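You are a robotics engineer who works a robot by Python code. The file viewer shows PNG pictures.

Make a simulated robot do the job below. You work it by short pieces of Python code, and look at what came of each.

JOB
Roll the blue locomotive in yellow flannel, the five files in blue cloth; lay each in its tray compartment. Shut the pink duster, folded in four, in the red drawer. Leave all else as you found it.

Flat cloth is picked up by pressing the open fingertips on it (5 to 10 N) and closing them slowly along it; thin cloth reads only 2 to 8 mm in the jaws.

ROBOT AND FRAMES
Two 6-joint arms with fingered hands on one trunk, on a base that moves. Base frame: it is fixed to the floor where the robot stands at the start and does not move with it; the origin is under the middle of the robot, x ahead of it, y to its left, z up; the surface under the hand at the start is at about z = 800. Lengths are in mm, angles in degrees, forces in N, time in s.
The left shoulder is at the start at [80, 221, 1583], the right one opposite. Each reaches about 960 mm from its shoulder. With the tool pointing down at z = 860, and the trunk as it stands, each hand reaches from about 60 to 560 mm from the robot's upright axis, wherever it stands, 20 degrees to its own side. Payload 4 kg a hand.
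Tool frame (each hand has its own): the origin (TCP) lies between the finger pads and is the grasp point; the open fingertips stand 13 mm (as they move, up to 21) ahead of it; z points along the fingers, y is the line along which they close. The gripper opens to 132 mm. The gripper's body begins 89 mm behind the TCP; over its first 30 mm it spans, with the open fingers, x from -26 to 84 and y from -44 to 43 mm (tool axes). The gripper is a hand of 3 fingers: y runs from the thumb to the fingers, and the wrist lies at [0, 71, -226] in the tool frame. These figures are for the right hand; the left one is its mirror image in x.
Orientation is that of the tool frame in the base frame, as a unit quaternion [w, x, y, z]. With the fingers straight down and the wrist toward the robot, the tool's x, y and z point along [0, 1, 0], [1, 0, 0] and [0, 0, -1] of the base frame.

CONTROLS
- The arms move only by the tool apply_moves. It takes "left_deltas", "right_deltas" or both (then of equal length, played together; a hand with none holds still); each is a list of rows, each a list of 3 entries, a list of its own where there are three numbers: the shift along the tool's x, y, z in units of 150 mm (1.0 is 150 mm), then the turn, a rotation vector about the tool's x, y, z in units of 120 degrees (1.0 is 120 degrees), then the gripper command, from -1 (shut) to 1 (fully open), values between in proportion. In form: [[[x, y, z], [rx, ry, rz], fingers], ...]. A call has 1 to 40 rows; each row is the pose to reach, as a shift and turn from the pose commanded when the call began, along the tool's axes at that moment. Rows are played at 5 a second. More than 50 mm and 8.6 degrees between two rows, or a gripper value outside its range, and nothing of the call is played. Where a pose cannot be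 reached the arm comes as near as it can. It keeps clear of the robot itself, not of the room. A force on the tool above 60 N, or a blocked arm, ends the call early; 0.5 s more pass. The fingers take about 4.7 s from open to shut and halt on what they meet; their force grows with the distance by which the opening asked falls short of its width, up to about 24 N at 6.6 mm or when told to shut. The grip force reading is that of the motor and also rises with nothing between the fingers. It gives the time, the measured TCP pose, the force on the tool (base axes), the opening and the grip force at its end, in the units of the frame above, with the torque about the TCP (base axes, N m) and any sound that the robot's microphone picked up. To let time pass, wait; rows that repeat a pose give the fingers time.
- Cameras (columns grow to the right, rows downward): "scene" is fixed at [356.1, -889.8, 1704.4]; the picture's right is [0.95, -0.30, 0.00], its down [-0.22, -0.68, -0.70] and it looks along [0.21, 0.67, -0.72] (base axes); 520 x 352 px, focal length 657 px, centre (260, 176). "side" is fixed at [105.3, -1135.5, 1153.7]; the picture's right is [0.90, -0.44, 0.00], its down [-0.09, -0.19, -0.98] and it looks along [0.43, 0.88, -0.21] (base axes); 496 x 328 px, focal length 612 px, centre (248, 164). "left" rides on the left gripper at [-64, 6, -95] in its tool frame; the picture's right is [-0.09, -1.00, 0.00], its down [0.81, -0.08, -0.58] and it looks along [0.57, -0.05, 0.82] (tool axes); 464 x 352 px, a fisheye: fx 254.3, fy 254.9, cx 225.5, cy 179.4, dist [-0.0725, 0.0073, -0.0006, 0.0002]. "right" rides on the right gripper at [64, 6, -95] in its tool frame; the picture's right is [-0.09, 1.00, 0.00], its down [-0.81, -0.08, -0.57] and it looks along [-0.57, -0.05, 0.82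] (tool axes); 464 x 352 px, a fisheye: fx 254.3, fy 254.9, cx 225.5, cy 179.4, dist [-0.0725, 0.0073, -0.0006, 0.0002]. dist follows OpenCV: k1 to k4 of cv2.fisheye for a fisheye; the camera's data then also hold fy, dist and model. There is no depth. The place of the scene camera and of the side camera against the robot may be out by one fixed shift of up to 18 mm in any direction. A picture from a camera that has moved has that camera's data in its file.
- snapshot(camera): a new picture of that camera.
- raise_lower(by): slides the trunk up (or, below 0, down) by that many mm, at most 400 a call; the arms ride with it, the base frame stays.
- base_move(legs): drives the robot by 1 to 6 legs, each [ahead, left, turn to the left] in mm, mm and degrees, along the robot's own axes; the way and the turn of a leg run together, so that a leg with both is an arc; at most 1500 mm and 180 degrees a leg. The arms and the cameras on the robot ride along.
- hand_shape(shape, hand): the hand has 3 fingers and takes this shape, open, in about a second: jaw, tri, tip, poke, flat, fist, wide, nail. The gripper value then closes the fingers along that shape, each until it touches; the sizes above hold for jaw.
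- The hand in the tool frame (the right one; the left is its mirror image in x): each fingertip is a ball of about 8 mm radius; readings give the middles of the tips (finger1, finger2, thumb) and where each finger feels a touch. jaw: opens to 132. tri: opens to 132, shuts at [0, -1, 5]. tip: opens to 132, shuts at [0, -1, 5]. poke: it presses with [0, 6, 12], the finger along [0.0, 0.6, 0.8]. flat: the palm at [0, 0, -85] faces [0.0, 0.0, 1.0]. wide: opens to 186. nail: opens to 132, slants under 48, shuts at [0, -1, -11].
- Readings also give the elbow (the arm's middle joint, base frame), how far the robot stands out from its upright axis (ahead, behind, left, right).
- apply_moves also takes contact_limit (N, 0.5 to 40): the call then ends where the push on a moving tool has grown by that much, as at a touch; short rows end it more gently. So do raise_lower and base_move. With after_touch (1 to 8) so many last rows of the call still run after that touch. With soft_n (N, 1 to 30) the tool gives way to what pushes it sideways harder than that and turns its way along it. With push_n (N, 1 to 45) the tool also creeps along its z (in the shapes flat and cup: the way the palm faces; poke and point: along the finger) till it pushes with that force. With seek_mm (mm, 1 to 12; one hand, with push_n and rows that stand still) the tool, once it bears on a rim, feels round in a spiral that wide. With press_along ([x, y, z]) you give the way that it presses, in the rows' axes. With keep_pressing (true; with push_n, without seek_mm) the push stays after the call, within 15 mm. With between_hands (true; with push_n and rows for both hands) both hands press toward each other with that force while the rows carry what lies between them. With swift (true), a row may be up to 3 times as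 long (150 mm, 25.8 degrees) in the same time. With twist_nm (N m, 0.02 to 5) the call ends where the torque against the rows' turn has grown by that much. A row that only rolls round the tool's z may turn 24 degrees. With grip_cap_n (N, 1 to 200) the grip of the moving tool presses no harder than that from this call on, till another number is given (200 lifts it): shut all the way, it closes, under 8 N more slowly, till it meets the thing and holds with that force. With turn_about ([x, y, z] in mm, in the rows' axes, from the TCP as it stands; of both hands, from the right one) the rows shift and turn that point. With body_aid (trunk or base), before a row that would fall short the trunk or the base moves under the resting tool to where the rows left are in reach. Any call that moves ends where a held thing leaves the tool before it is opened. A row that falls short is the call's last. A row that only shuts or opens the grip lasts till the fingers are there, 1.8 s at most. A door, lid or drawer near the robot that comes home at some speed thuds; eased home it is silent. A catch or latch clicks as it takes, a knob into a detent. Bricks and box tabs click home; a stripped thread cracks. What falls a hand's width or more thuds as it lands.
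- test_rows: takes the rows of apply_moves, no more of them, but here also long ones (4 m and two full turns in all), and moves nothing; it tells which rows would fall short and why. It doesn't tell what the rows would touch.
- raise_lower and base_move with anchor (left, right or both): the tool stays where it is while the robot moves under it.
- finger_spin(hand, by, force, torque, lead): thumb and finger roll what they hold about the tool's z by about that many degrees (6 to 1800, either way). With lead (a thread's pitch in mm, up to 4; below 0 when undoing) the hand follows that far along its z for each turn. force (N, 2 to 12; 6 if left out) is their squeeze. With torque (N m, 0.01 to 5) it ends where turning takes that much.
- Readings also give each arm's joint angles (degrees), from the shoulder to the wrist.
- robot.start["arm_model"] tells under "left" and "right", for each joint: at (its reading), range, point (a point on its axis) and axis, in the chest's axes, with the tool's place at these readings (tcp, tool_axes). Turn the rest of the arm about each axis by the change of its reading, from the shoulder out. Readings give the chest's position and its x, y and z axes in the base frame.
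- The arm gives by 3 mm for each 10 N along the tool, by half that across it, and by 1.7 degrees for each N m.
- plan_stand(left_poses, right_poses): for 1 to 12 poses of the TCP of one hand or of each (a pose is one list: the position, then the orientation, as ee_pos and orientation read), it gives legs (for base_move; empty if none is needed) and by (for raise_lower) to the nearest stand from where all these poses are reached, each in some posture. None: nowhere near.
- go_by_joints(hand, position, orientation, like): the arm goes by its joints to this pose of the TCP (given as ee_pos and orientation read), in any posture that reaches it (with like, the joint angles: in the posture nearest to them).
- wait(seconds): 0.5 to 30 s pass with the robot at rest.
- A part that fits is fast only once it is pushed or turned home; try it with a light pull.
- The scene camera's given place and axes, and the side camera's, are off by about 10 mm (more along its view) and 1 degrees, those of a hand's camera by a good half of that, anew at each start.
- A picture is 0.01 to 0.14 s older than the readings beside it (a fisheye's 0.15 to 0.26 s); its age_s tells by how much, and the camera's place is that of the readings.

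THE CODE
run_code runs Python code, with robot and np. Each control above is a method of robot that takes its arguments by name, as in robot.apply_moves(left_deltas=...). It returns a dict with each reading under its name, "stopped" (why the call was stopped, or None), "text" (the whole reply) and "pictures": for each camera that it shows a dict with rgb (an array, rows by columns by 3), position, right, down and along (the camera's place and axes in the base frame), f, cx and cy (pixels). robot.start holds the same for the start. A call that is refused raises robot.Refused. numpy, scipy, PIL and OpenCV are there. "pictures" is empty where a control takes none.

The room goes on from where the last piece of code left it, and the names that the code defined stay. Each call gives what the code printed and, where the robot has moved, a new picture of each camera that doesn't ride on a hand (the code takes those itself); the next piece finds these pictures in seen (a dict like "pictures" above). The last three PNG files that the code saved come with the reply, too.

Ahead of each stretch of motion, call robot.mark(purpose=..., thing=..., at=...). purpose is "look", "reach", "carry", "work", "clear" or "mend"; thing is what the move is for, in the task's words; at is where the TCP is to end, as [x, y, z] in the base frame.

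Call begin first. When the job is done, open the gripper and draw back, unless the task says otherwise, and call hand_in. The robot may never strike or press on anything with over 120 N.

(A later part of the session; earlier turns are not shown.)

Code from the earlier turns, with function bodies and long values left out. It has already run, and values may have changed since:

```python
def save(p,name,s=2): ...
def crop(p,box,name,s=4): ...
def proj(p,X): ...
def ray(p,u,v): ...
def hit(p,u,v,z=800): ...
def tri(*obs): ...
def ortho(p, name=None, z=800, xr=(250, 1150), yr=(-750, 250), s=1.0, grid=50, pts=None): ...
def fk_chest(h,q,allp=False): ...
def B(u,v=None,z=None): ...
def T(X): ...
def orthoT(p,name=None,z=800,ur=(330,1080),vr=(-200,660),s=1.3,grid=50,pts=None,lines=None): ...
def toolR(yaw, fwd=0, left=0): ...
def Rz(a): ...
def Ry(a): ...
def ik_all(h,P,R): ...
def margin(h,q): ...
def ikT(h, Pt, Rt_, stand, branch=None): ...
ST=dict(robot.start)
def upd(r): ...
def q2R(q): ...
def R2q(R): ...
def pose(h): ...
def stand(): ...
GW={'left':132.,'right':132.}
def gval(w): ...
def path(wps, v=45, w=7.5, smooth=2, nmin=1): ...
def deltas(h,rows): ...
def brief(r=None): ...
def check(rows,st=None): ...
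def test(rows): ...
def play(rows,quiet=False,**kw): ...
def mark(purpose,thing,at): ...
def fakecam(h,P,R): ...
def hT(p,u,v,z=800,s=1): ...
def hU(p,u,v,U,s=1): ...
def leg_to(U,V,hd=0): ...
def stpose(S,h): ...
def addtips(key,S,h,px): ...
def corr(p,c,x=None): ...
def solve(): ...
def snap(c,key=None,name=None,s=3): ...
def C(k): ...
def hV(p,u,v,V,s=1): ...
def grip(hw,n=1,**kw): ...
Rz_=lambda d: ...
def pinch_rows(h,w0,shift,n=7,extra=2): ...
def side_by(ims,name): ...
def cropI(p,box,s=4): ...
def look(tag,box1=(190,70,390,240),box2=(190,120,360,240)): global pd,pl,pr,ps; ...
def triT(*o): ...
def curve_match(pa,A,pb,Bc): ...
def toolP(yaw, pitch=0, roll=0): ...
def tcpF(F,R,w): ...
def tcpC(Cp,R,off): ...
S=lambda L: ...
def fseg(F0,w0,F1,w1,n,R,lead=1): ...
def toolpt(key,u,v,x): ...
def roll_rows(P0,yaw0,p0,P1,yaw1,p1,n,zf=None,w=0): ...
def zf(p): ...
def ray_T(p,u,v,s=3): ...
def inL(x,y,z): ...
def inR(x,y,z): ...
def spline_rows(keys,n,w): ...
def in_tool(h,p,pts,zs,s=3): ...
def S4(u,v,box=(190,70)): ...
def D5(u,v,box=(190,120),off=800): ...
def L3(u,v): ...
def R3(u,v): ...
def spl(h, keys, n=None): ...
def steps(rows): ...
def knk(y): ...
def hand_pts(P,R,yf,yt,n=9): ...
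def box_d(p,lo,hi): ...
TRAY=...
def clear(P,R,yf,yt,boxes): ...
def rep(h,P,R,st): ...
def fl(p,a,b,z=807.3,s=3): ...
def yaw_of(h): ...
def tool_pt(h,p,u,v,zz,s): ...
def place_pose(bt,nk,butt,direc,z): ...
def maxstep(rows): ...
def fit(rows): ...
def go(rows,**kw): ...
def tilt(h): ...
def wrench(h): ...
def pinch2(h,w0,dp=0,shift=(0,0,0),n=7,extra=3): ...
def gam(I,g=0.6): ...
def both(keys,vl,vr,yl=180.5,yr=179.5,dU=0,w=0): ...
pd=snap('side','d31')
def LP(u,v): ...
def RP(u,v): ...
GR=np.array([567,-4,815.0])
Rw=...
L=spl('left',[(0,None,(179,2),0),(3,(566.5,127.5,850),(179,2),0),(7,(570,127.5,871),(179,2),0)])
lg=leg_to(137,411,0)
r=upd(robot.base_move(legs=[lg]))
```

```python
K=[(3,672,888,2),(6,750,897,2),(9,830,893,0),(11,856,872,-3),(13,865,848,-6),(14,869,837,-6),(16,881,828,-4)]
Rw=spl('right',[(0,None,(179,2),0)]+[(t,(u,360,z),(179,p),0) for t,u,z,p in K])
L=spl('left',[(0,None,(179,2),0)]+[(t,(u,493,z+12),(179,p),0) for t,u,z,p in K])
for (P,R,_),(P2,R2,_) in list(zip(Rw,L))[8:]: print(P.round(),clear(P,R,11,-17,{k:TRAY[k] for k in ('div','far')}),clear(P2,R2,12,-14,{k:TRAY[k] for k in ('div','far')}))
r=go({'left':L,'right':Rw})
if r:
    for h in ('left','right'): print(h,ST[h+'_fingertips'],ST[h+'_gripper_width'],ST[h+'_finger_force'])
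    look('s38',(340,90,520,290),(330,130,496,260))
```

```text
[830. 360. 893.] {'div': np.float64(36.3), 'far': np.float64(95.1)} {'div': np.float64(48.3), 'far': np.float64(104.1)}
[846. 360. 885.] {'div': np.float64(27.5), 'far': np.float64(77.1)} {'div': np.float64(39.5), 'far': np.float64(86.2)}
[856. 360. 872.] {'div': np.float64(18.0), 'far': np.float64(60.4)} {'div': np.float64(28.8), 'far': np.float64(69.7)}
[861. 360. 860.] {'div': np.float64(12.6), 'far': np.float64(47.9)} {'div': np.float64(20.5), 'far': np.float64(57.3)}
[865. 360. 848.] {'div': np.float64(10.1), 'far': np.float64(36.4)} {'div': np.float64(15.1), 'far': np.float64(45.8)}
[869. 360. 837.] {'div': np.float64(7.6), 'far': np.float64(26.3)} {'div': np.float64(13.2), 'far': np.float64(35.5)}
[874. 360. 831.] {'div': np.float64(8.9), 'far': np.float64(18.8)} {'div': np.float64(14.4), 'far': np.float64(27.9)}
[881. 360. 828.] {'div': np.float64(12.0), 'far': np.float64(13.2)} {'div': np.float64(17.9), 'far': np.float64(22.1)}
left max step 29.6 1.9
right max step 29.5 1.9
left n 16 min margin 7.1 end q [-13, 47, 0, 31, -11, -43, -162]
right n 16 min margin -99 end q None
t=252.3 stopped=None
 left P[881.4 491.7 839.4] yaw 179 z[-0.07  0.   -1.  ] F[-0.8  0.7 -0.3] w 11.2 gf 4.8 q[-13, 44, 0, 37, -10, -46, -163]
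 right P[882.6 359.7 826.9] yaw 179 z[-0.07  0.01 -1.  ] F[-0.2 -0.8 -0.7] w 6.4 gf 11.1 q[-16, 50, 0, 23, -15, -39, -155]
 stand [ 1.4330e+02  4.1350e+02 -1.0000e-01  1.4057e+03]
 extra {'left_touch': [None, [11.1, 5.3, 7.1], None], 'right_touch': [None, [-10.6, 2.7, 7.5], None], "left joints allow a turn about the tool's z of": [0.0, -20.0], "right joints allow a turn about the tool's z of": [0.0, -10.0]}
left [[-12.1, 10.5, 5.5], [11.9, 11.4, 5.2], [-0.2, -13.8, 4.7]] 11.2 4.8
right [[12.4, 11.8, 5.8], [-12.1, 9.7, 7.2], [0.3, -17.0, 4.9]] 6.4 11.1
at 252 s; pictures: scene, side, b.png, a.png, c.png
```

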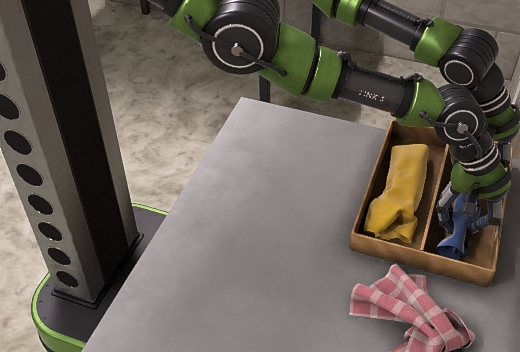

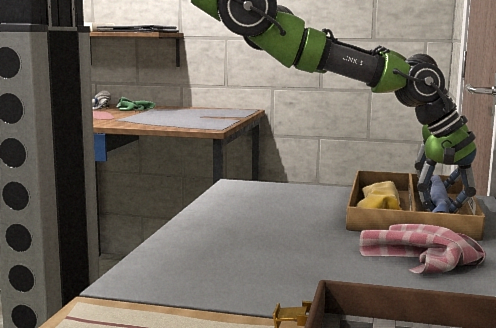

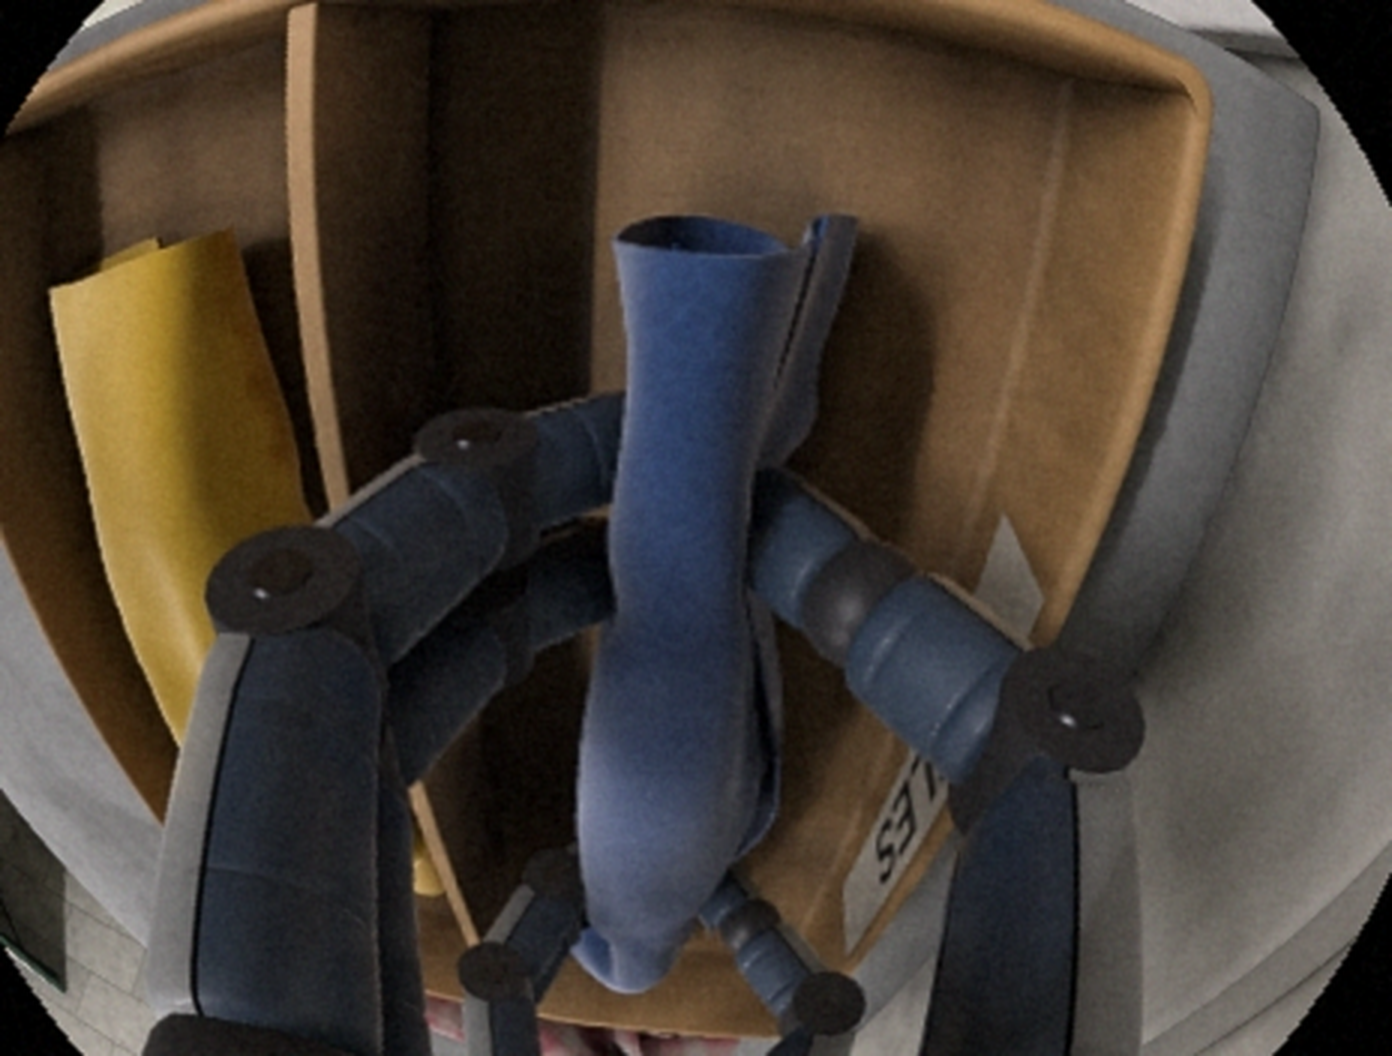

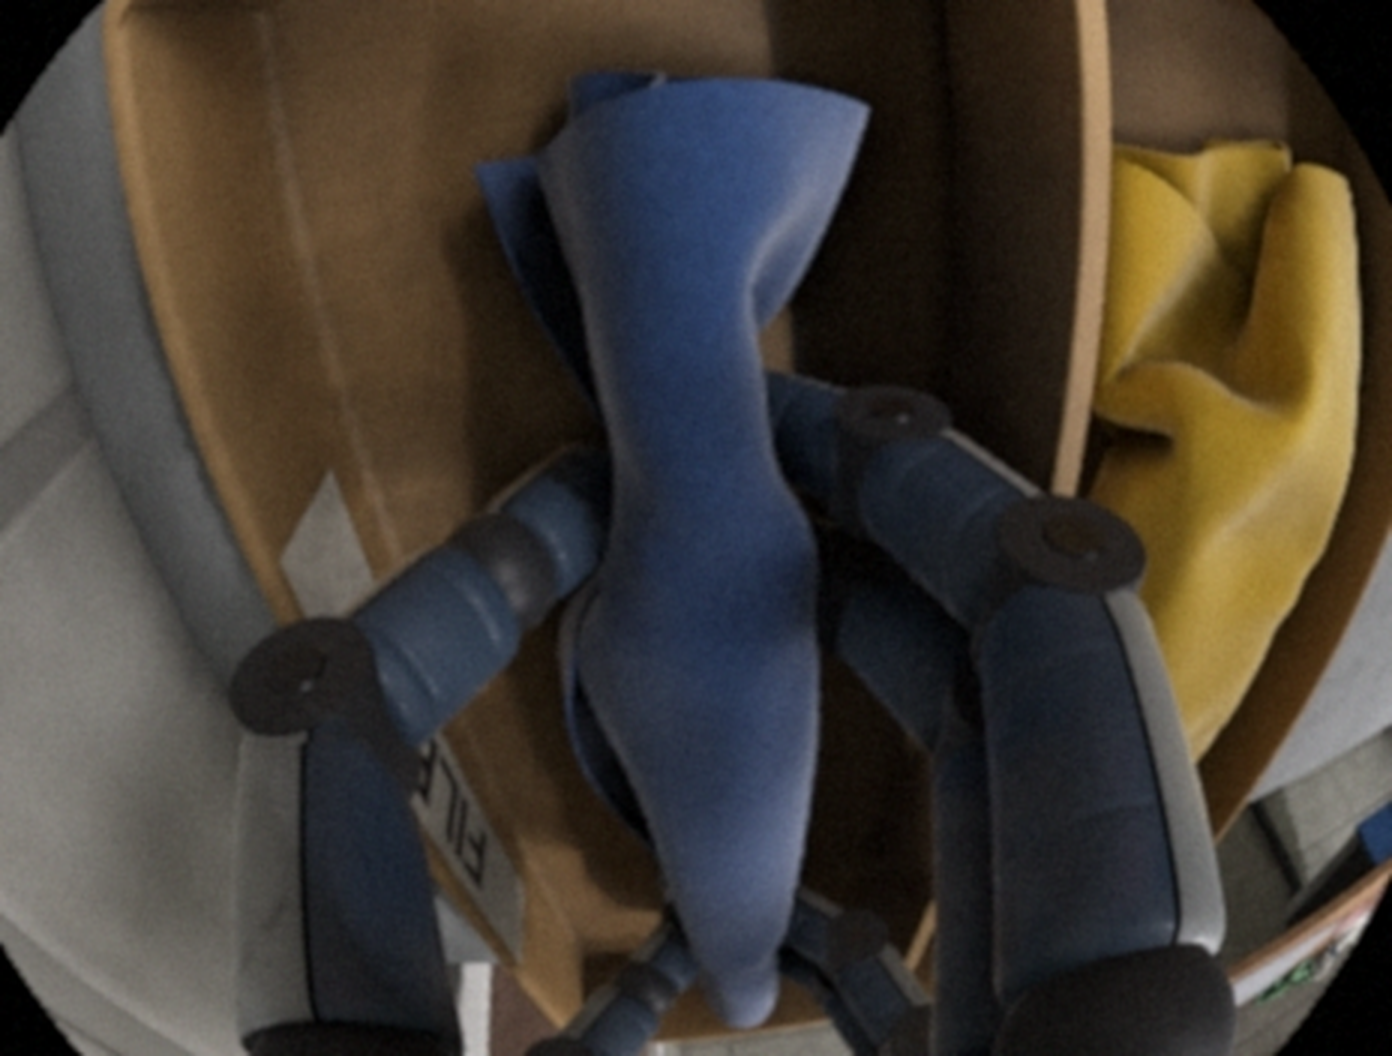

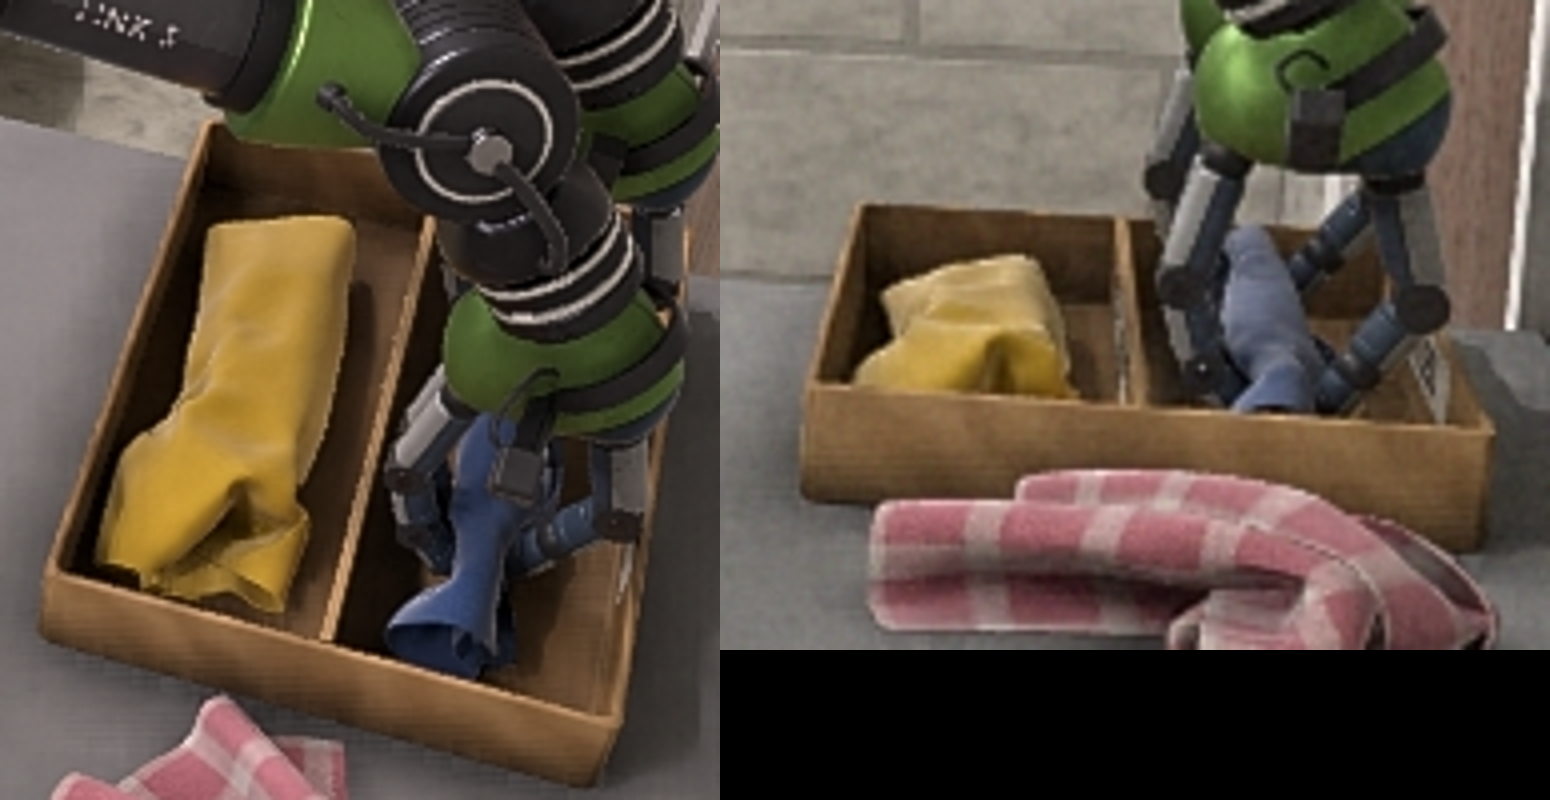

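```python
print(pose('left'), pose('right'), stand())
print(TRAY)
```

```text
(array([881.41464357, 491.66080391, 839.4       ]), array([[-0.01843226, -0.99745511, -0.06887344],
       [-0.99982415,  0.01815056,  0.0047137 ],
       [-0.00345161,  0.06894821, -0.99761427]])) (array([882.61975653, 359.71442199, 826.9       ]), array([[-0.01218279, -0.99773203, -0.06619952],
       [-0.99991508,  0.01184961,  0.00542325],
       [-0.00462651,  0.06625997, -0.99779167]])) (np.float64(143.28856486668798), np.float64(413.53160360297124), np.float64(-0.10000000000000142), np.float64(1405.7))
{'near': ((713, 262, 800), (717.5, 573, 844.5)), 'div': ((827.5, 262, 800), (832.5, 573, 844.5)), 'far': ((942, 262, 800), (947, 573, 844.5)), 'rgt': ((713, 262, 800), (947, 266.5, 844.5)), 'lft': ((713, 569, 800), (947, 573, 844.5))}
at 252 s; pictures: none, as the robot has not moved
```

```python
look('x1')
for h in ('left','right'):
    P,R=pose(h)
    for U in (883,887,889):
        for w in (12,24,28,34):
            for pit in (-4,0,2):
                Pz=np.array([U,P[1],821 if h=='right' else 831])
                print(h,U,w,pit,clear(Pz,toolP(179,pit),w/2+8.3,-w/2-8.3,{k:TRAY[k] for k in ('div','far')}))
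    break
```

```text
left 883 12 -4 {'div': np.float64(13.6), 'far': np.float64(14.7)}
left 883 12 0 {'div': np.float64(10.8), 'far': np.float64(17.9)}
left 883 12 2 {'div': np.float64(9.4), 'far': np.float64(19.6)}
left 883 24 -4 {'div': np.float64(10.1), 'far': np.float64(12.0)}
left 883 24 0 {'div': np.float64(7.8), 'far': np.float64(14.9)}
left 883 24 2 {'div': np.float64(6.3), 'far': np.float64(16.3)}
left 883 28 -4 {'div': np.float64(8.9), 'far': np.float64(11.0)}
left 883 28 0 {'div': np.float64(6.6), 'far': np.float64(13.9)}
left 883 28 2 {'div': np.float64(5.5), 'far': np.float64(15.4)}
left 883 34 -4 {'div': np.float64(7.3), 'far': np.float64(9.4)}
left 883 34 0 {'div': np.float64(4.7), 'far': np.float64(12.4)}
left 883 34 2 {'div': np.float64(3.5), 'far': np.float64(13.9)}
left 887 12 -4 {'div': np.float64(16.9), 'far': np.float64(11.6)}
left 887 12 0 {'div': np.float64(14.2), 'far': np.float64(14.8)}
left 887 12 2 {'div': np.float64(12.8), 'far': np.float64(16.1)}
left 887 24 -4 {'div': np.float64(13.8), 'far': np.float64(8.6)}
left 887 24 0 {'div': np.float64(10.9), 'far': np.float64(11.5)}
left 887 24 2 {'div': np.float64(9.4), 'far': np.float64(13.0)}
left 887 28 -4 {'div': np.float64(12.6), 'far': np.float64(7.6)}
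left 887 28 0 {'div': np.float64(10.0), 'far': np.float64(10.6)}
left 887 28 2 {'div': np.float64(8.5), 'far': np.float64(12.1)}
left 887 34 -4 {'div': np.float64(10.8), 'far': np.float64(6.1)}
left 887 34 0 {'div': np.float64(8.4), 'far': np.float64(9.0)}
left 887 34 2 {'div': np.float64(7.1), 'far': np.float64(10.2)}
left 889 12 -4 {'div': np.float64(18.6), 'far': np.float64(10.2)}
left 889 12 0 {'div': np.float64(15.9), 'far': np.float64(13.1)}
left 889 12 2 {'div': np.float64(14.2), 'far': np.float64(14.4)}
left 889 24 -4 {'div': np.float64(15.6), 'far': np.float64(6.9)}
left 889 24 0 {'div': np.float64(12.6), 'far': np.float64(9.9)}
left 889 24 2 {'div': np.float64(11.1), 'far': np.float64(11.4)}
left 889 28 -4 {'div': np.float64(14.4), 'far': np.float64(5.9)}
left 889 28 0 {'div': np.float64(11.6), 'far': np.float64(9.0)}
left 889 28 2 {'div': np.float64(10.1), 'far': np.float64(10.2)}
left 889 34 -4 {'div': np.float64(12.6), 'far': np.float64(4.5)}
left 889 34 0 {'div': np.float64(10.2), 'far': np.float64(7.2)}
left 889 34 2 {'div': np.float64(8.6), 'far': np.float64(8.4)}
at 252 s; pictures: b.png, a.png, c.png
```

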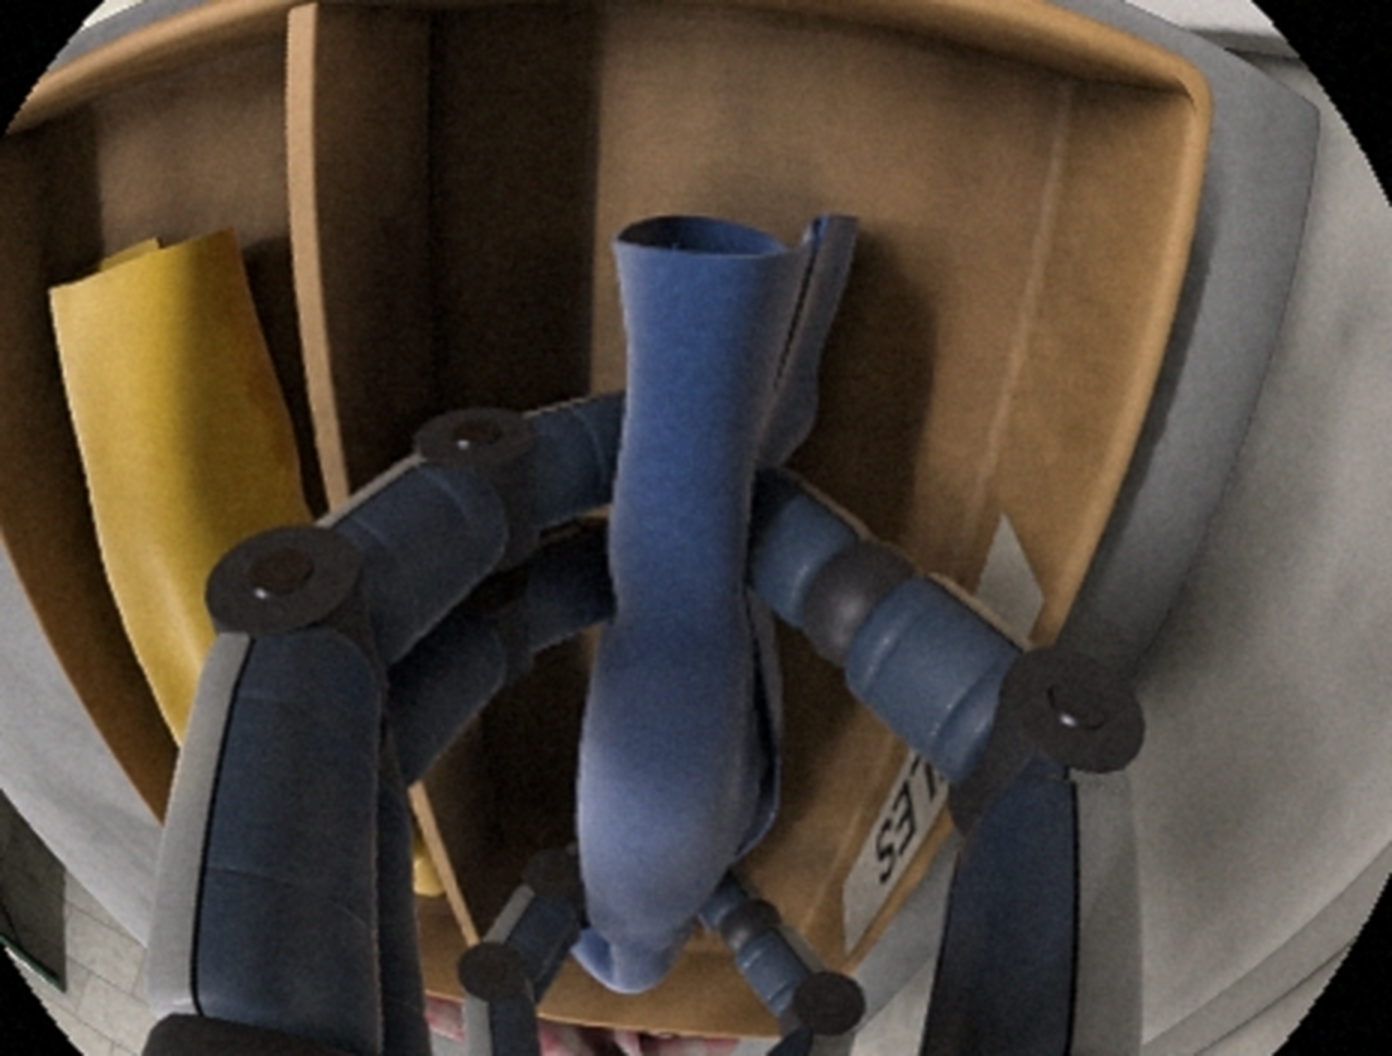

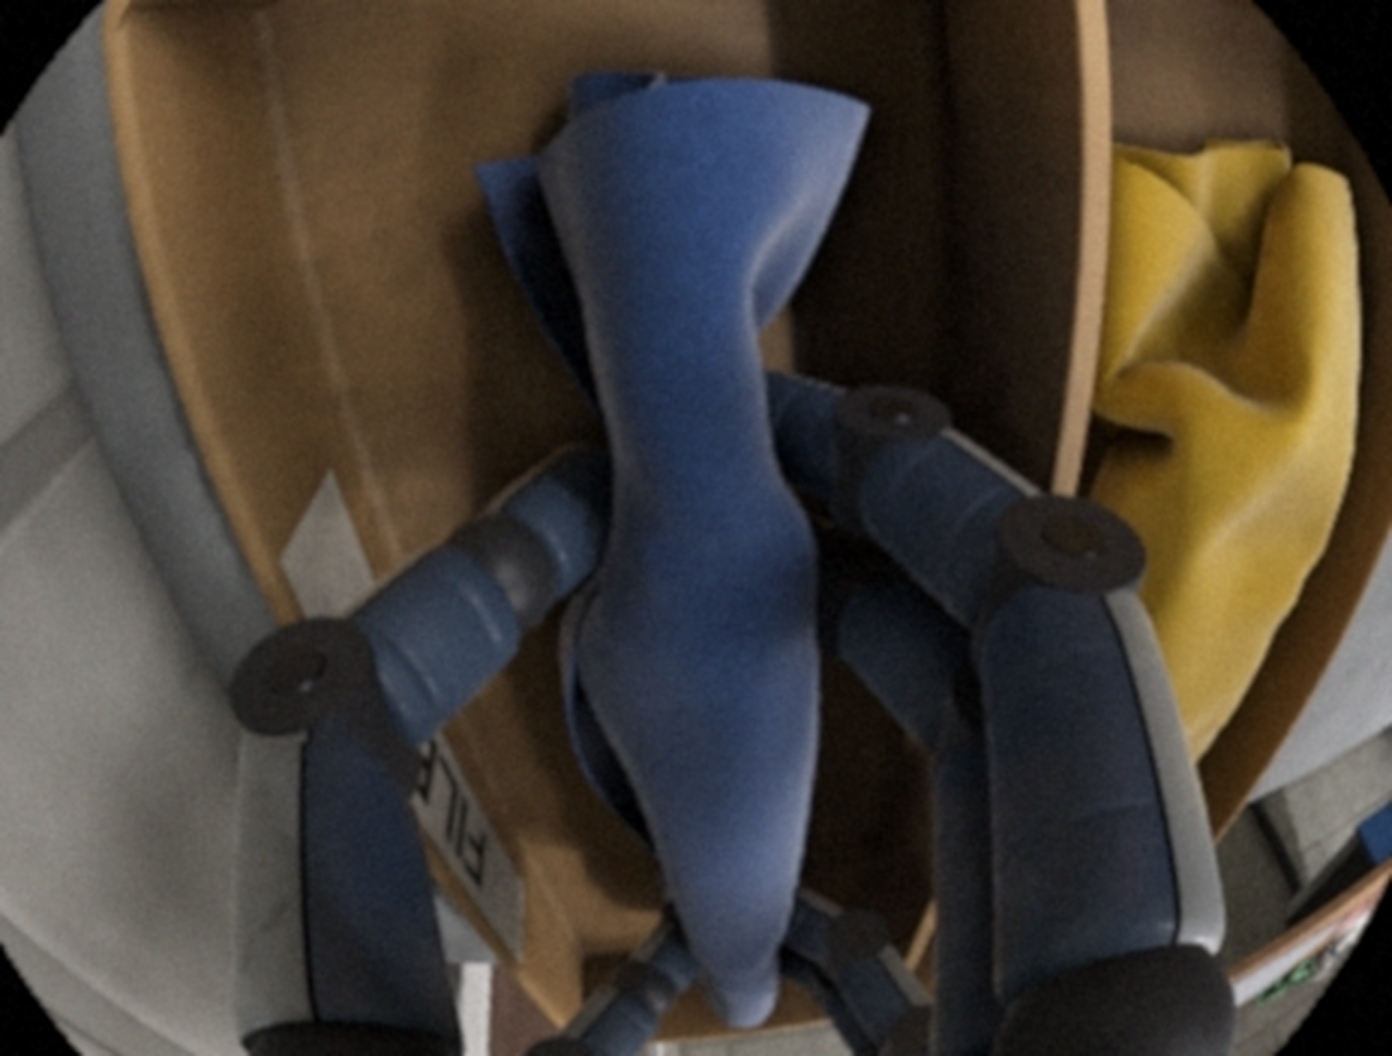

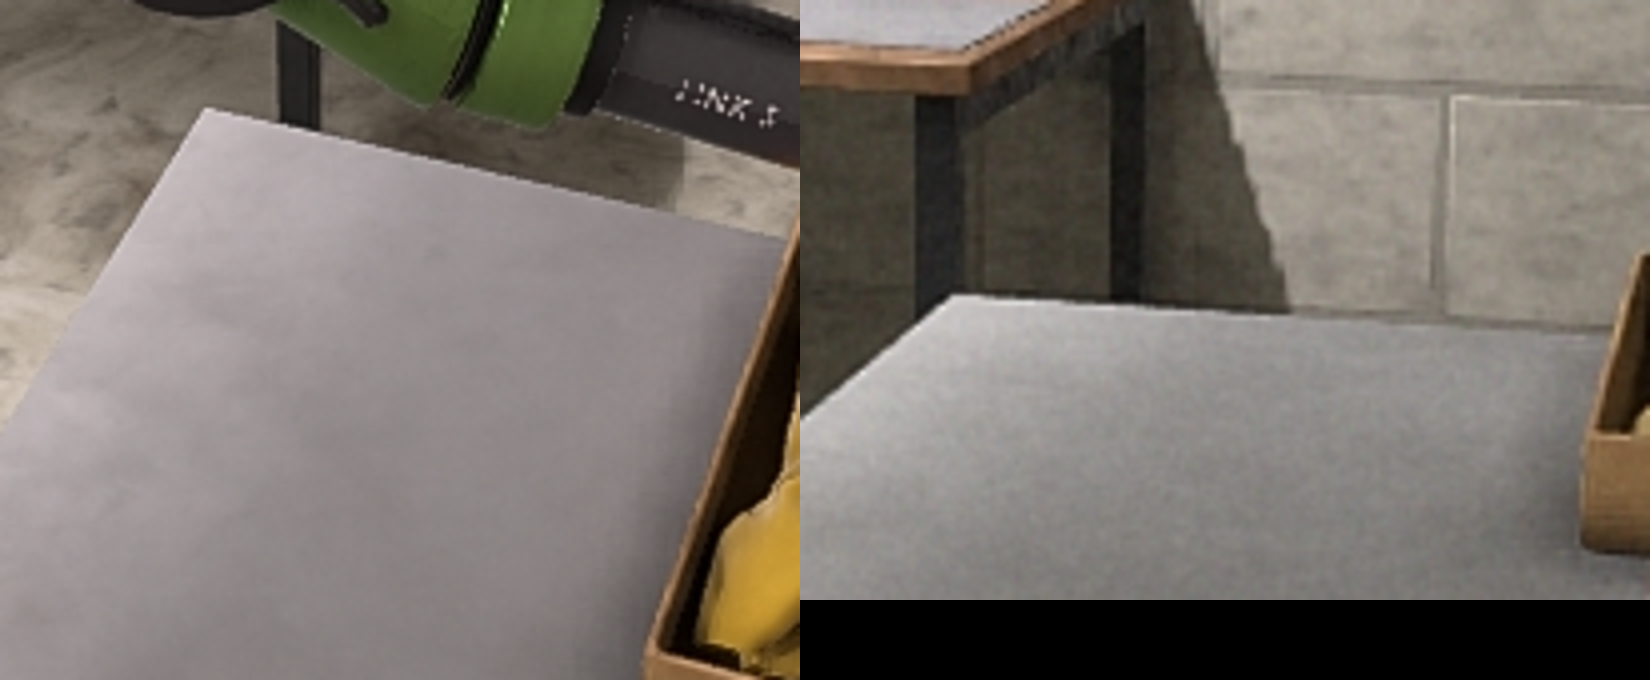

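```python
mark('carry','five files in blue cloth',(888,425,826))
rows={'left':spl('left',[(0,None,(179,-4),0),(4,(888,491.7,831.5),(179,1.5),0)]),
      'right':spl('right',[(0,None,(179,-4),0),(4,(888.5,359.7,820.5),(179,1.5),0)])}
print(GW)
r=go(rows,contact_limit=4)
look('x2',(330,110,500,280),(330,120,496,260))
```

```text
{'left': 0, 'right': 0}
left max step 2.6 1.4
right max step 2.2 1.4
left n 4 min margin 10.0 end q [-13, 42, 0, 37, -13, -39, -160]
right n 4 min margin 12.4 end q [-16, 47, 0, 26, -20, -34, -151]
t=253.7 stopped=stopped in row 4 (left hand): the force on the tool changed by as much as was asked; the commanded pose now lies on the row's line, as far along as the tool got
 left P[886.5 491.8 837.1] yaw 179 z[-0.01 -0.   -1.  ] F[-1.3  0.8  2.4] w 10.6 gf 8.7 q[-13, 42, 0, 40, -11, -43, -162]
 right P[885.6 359.3 823.2] yaw 179 z[-0.01 -0.   -1.  ] F[ 0.1 -0.9 -0.9] w 6.4 gf 11.5 q[-16, 46, 0, 29, -18, -39, -153]
 stand [ 1.4340e+02  4.1370e+02 -1.0000e-01  1.4057e+03]
 extra {'left_touch': [None, [12.4, 5.9, 6.4], None], 'right_touch': [None, [-10.6, 3.0, 6.4], None], "left joints allow a turn about the tool's z of": [0.0, -30.0], "right joints allow a turn about the tool's z of": [10.0, -10.0], 'stopped in row 4 (left hand)': "the force on the tool changed by as much as was asked; the commanded pose now lies on the row's line, as far along as the tool got"}
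at 254 s; pictures: scene, side, b.png, a.png, c.png
```

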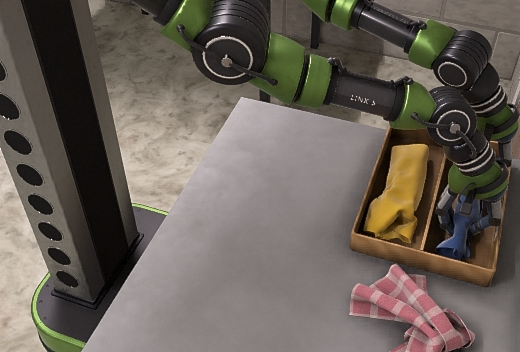

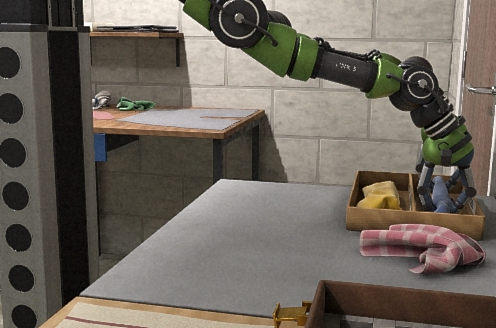

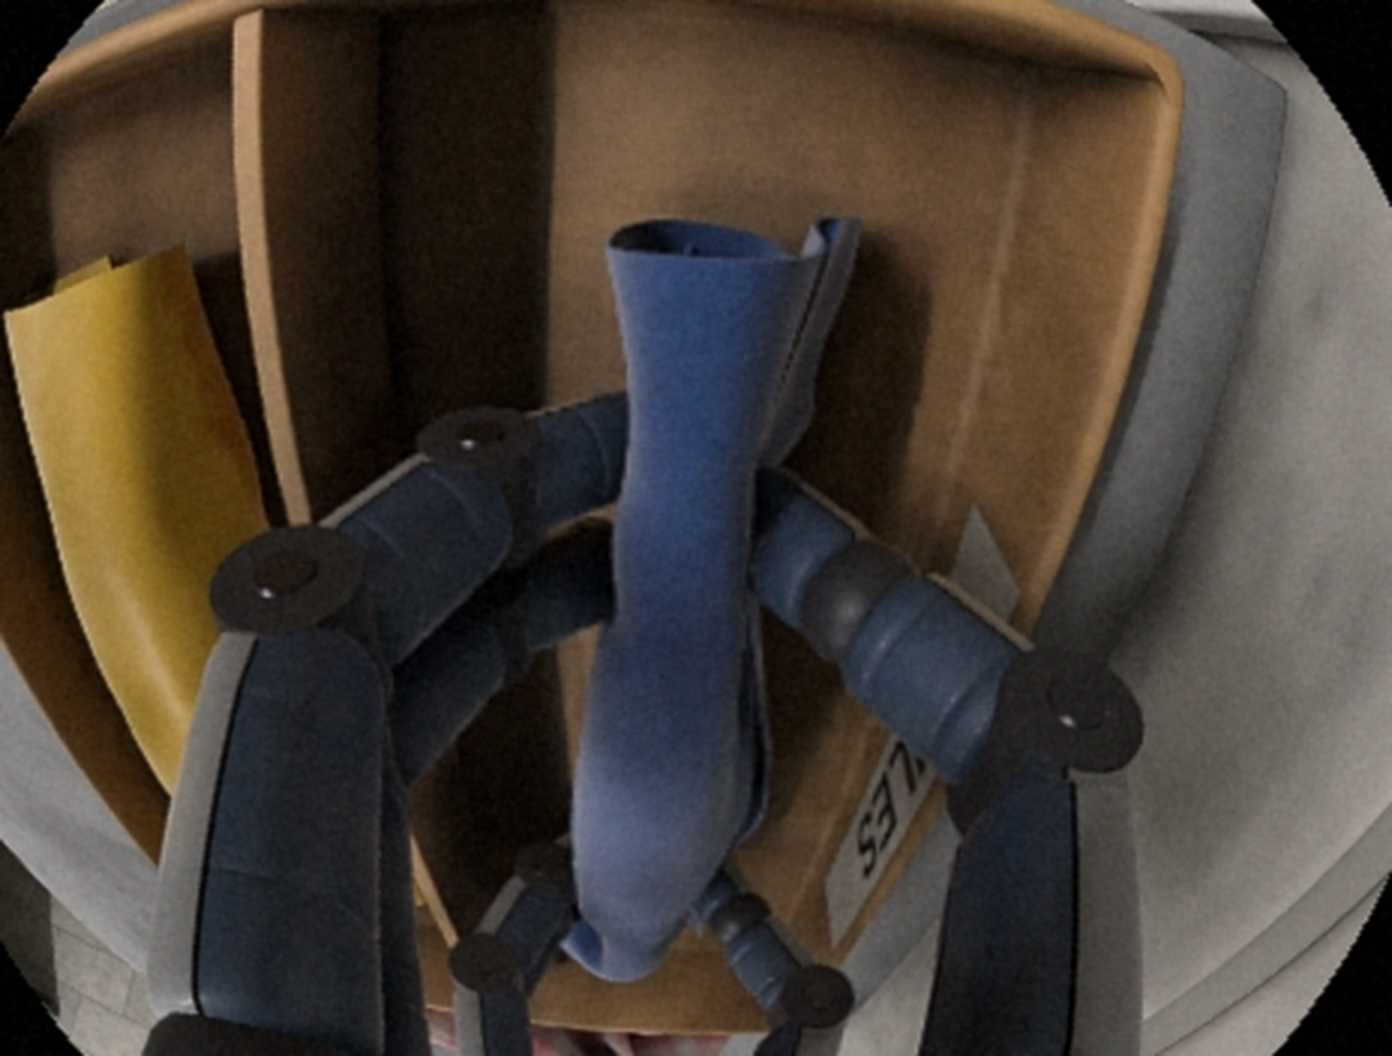

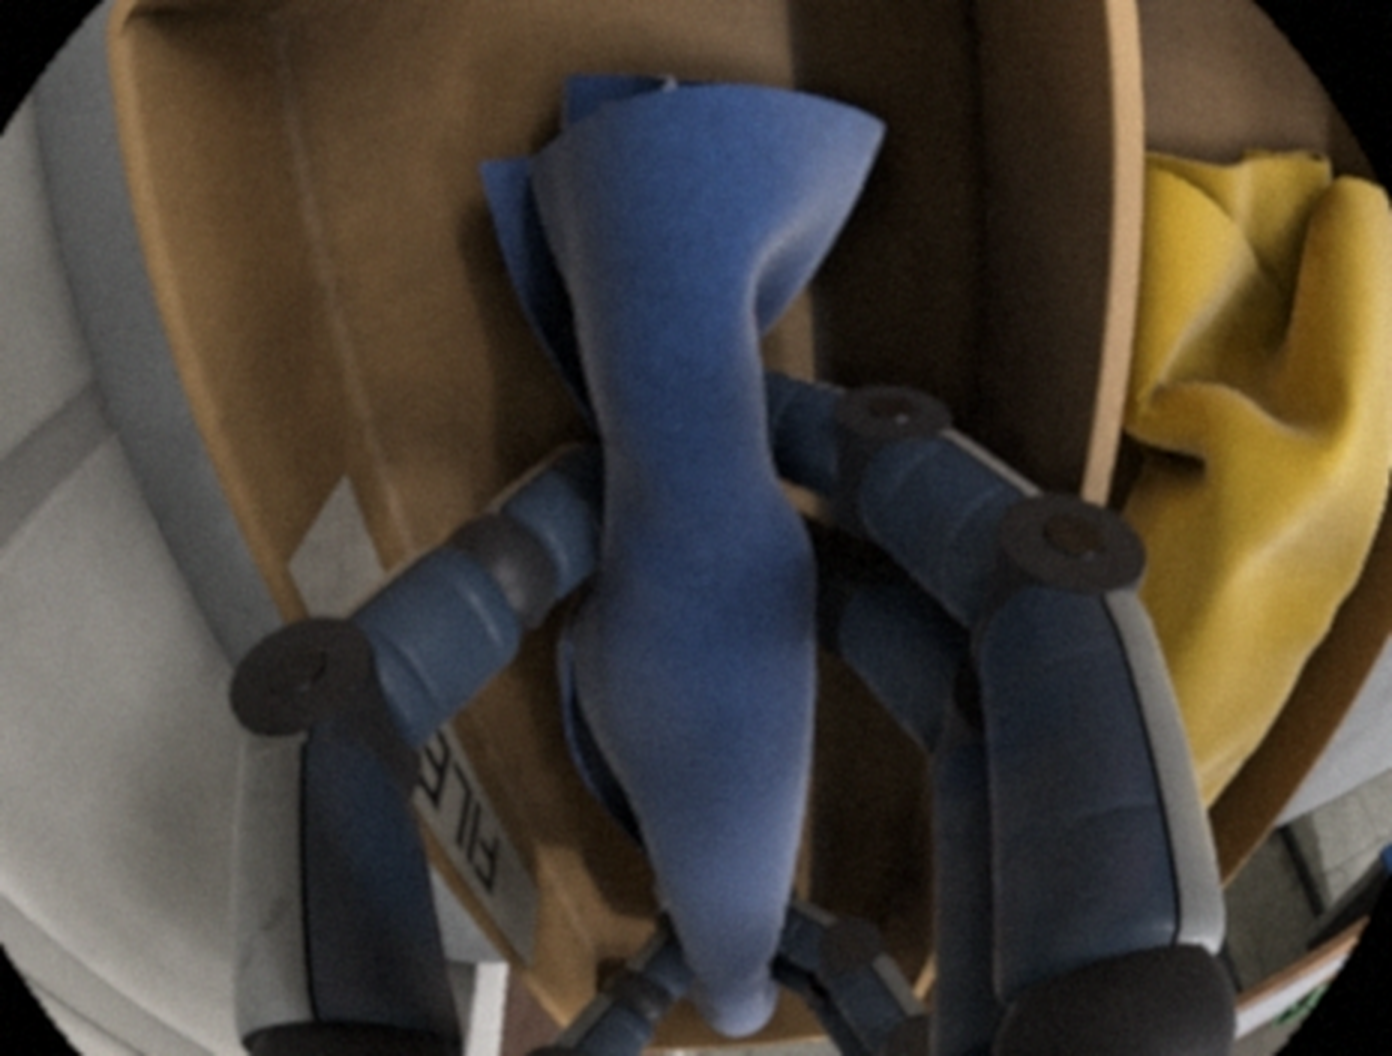

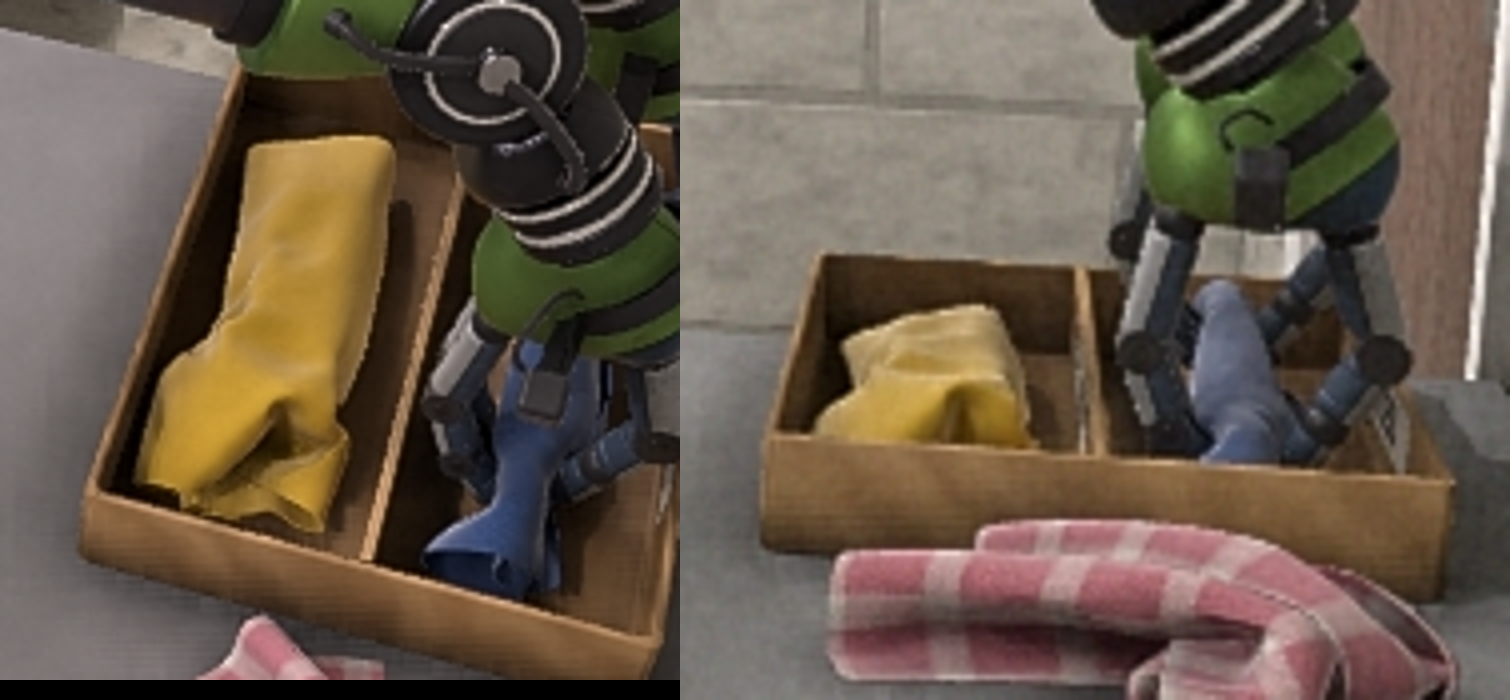

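```python
mark('clear','five files in blue cloth',(888,425,830))
rows={'left':spl('left',[(0,None,(179,-0.5),14),(1,(887.2,491.8,836.8),(179,0),16),(2,(888,491.8,836.3),(179,0.5),20),(3,(889,491.8,836),(179,1),25),(5,(889.5,491.8,836),(179,1.5),30)]),
      'right':spl('right',[(0,None,(179,-0.5),14),(1,(886.3,359.4,822.5),(179,0),14),(2,(887,359.4,821.5),(179,0.5),19),(3,(887.7,359.4,821),(179,1),25),(5,(888,359.4,821),(179,1.5),30)])}
r=go(rows)
look('x3',(330,110,500,280),(330,120,496,260))
```

```text
left max step 1.0 0.5
right max step 1.2 0.6
left n 5 min margin 10.7 end q [-13, 42, 0, 38, -13, -40, -161]
right n 5 min margin 20.3 end q [-16, 47, 0, 27, -20, -35, -151]
t=255.7 stopped=None
 left P[887.3 492.5 834.6] yaw 179 z[ 0.03 -0.   -1.  ] F[-1.  -0.   0.1] w 29.4 gf 0.1 q[-13, 40, 0, 43, -13, -42, -161]
 right P[887.1 359.1 822. ] yaw 179 z[ 0.03 -0.   -1.  ] F[-0.5 -0.4  0.2] w 29.4 gf 0.0 q[-16, 44, 0, 33, -19, -38, -152]
 stand [ 1.4320e+02  4.1370e+02 -1.0000e-01  1.4057e+03]
 extra {"left joints allow a turn about the tool's z of": [0.0, -40.0], "right joints allow a turn about the tool's z of": [20.0, -10.0]}
at 256 s; pictures: scene, side, b.png, a.png, c.png
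```

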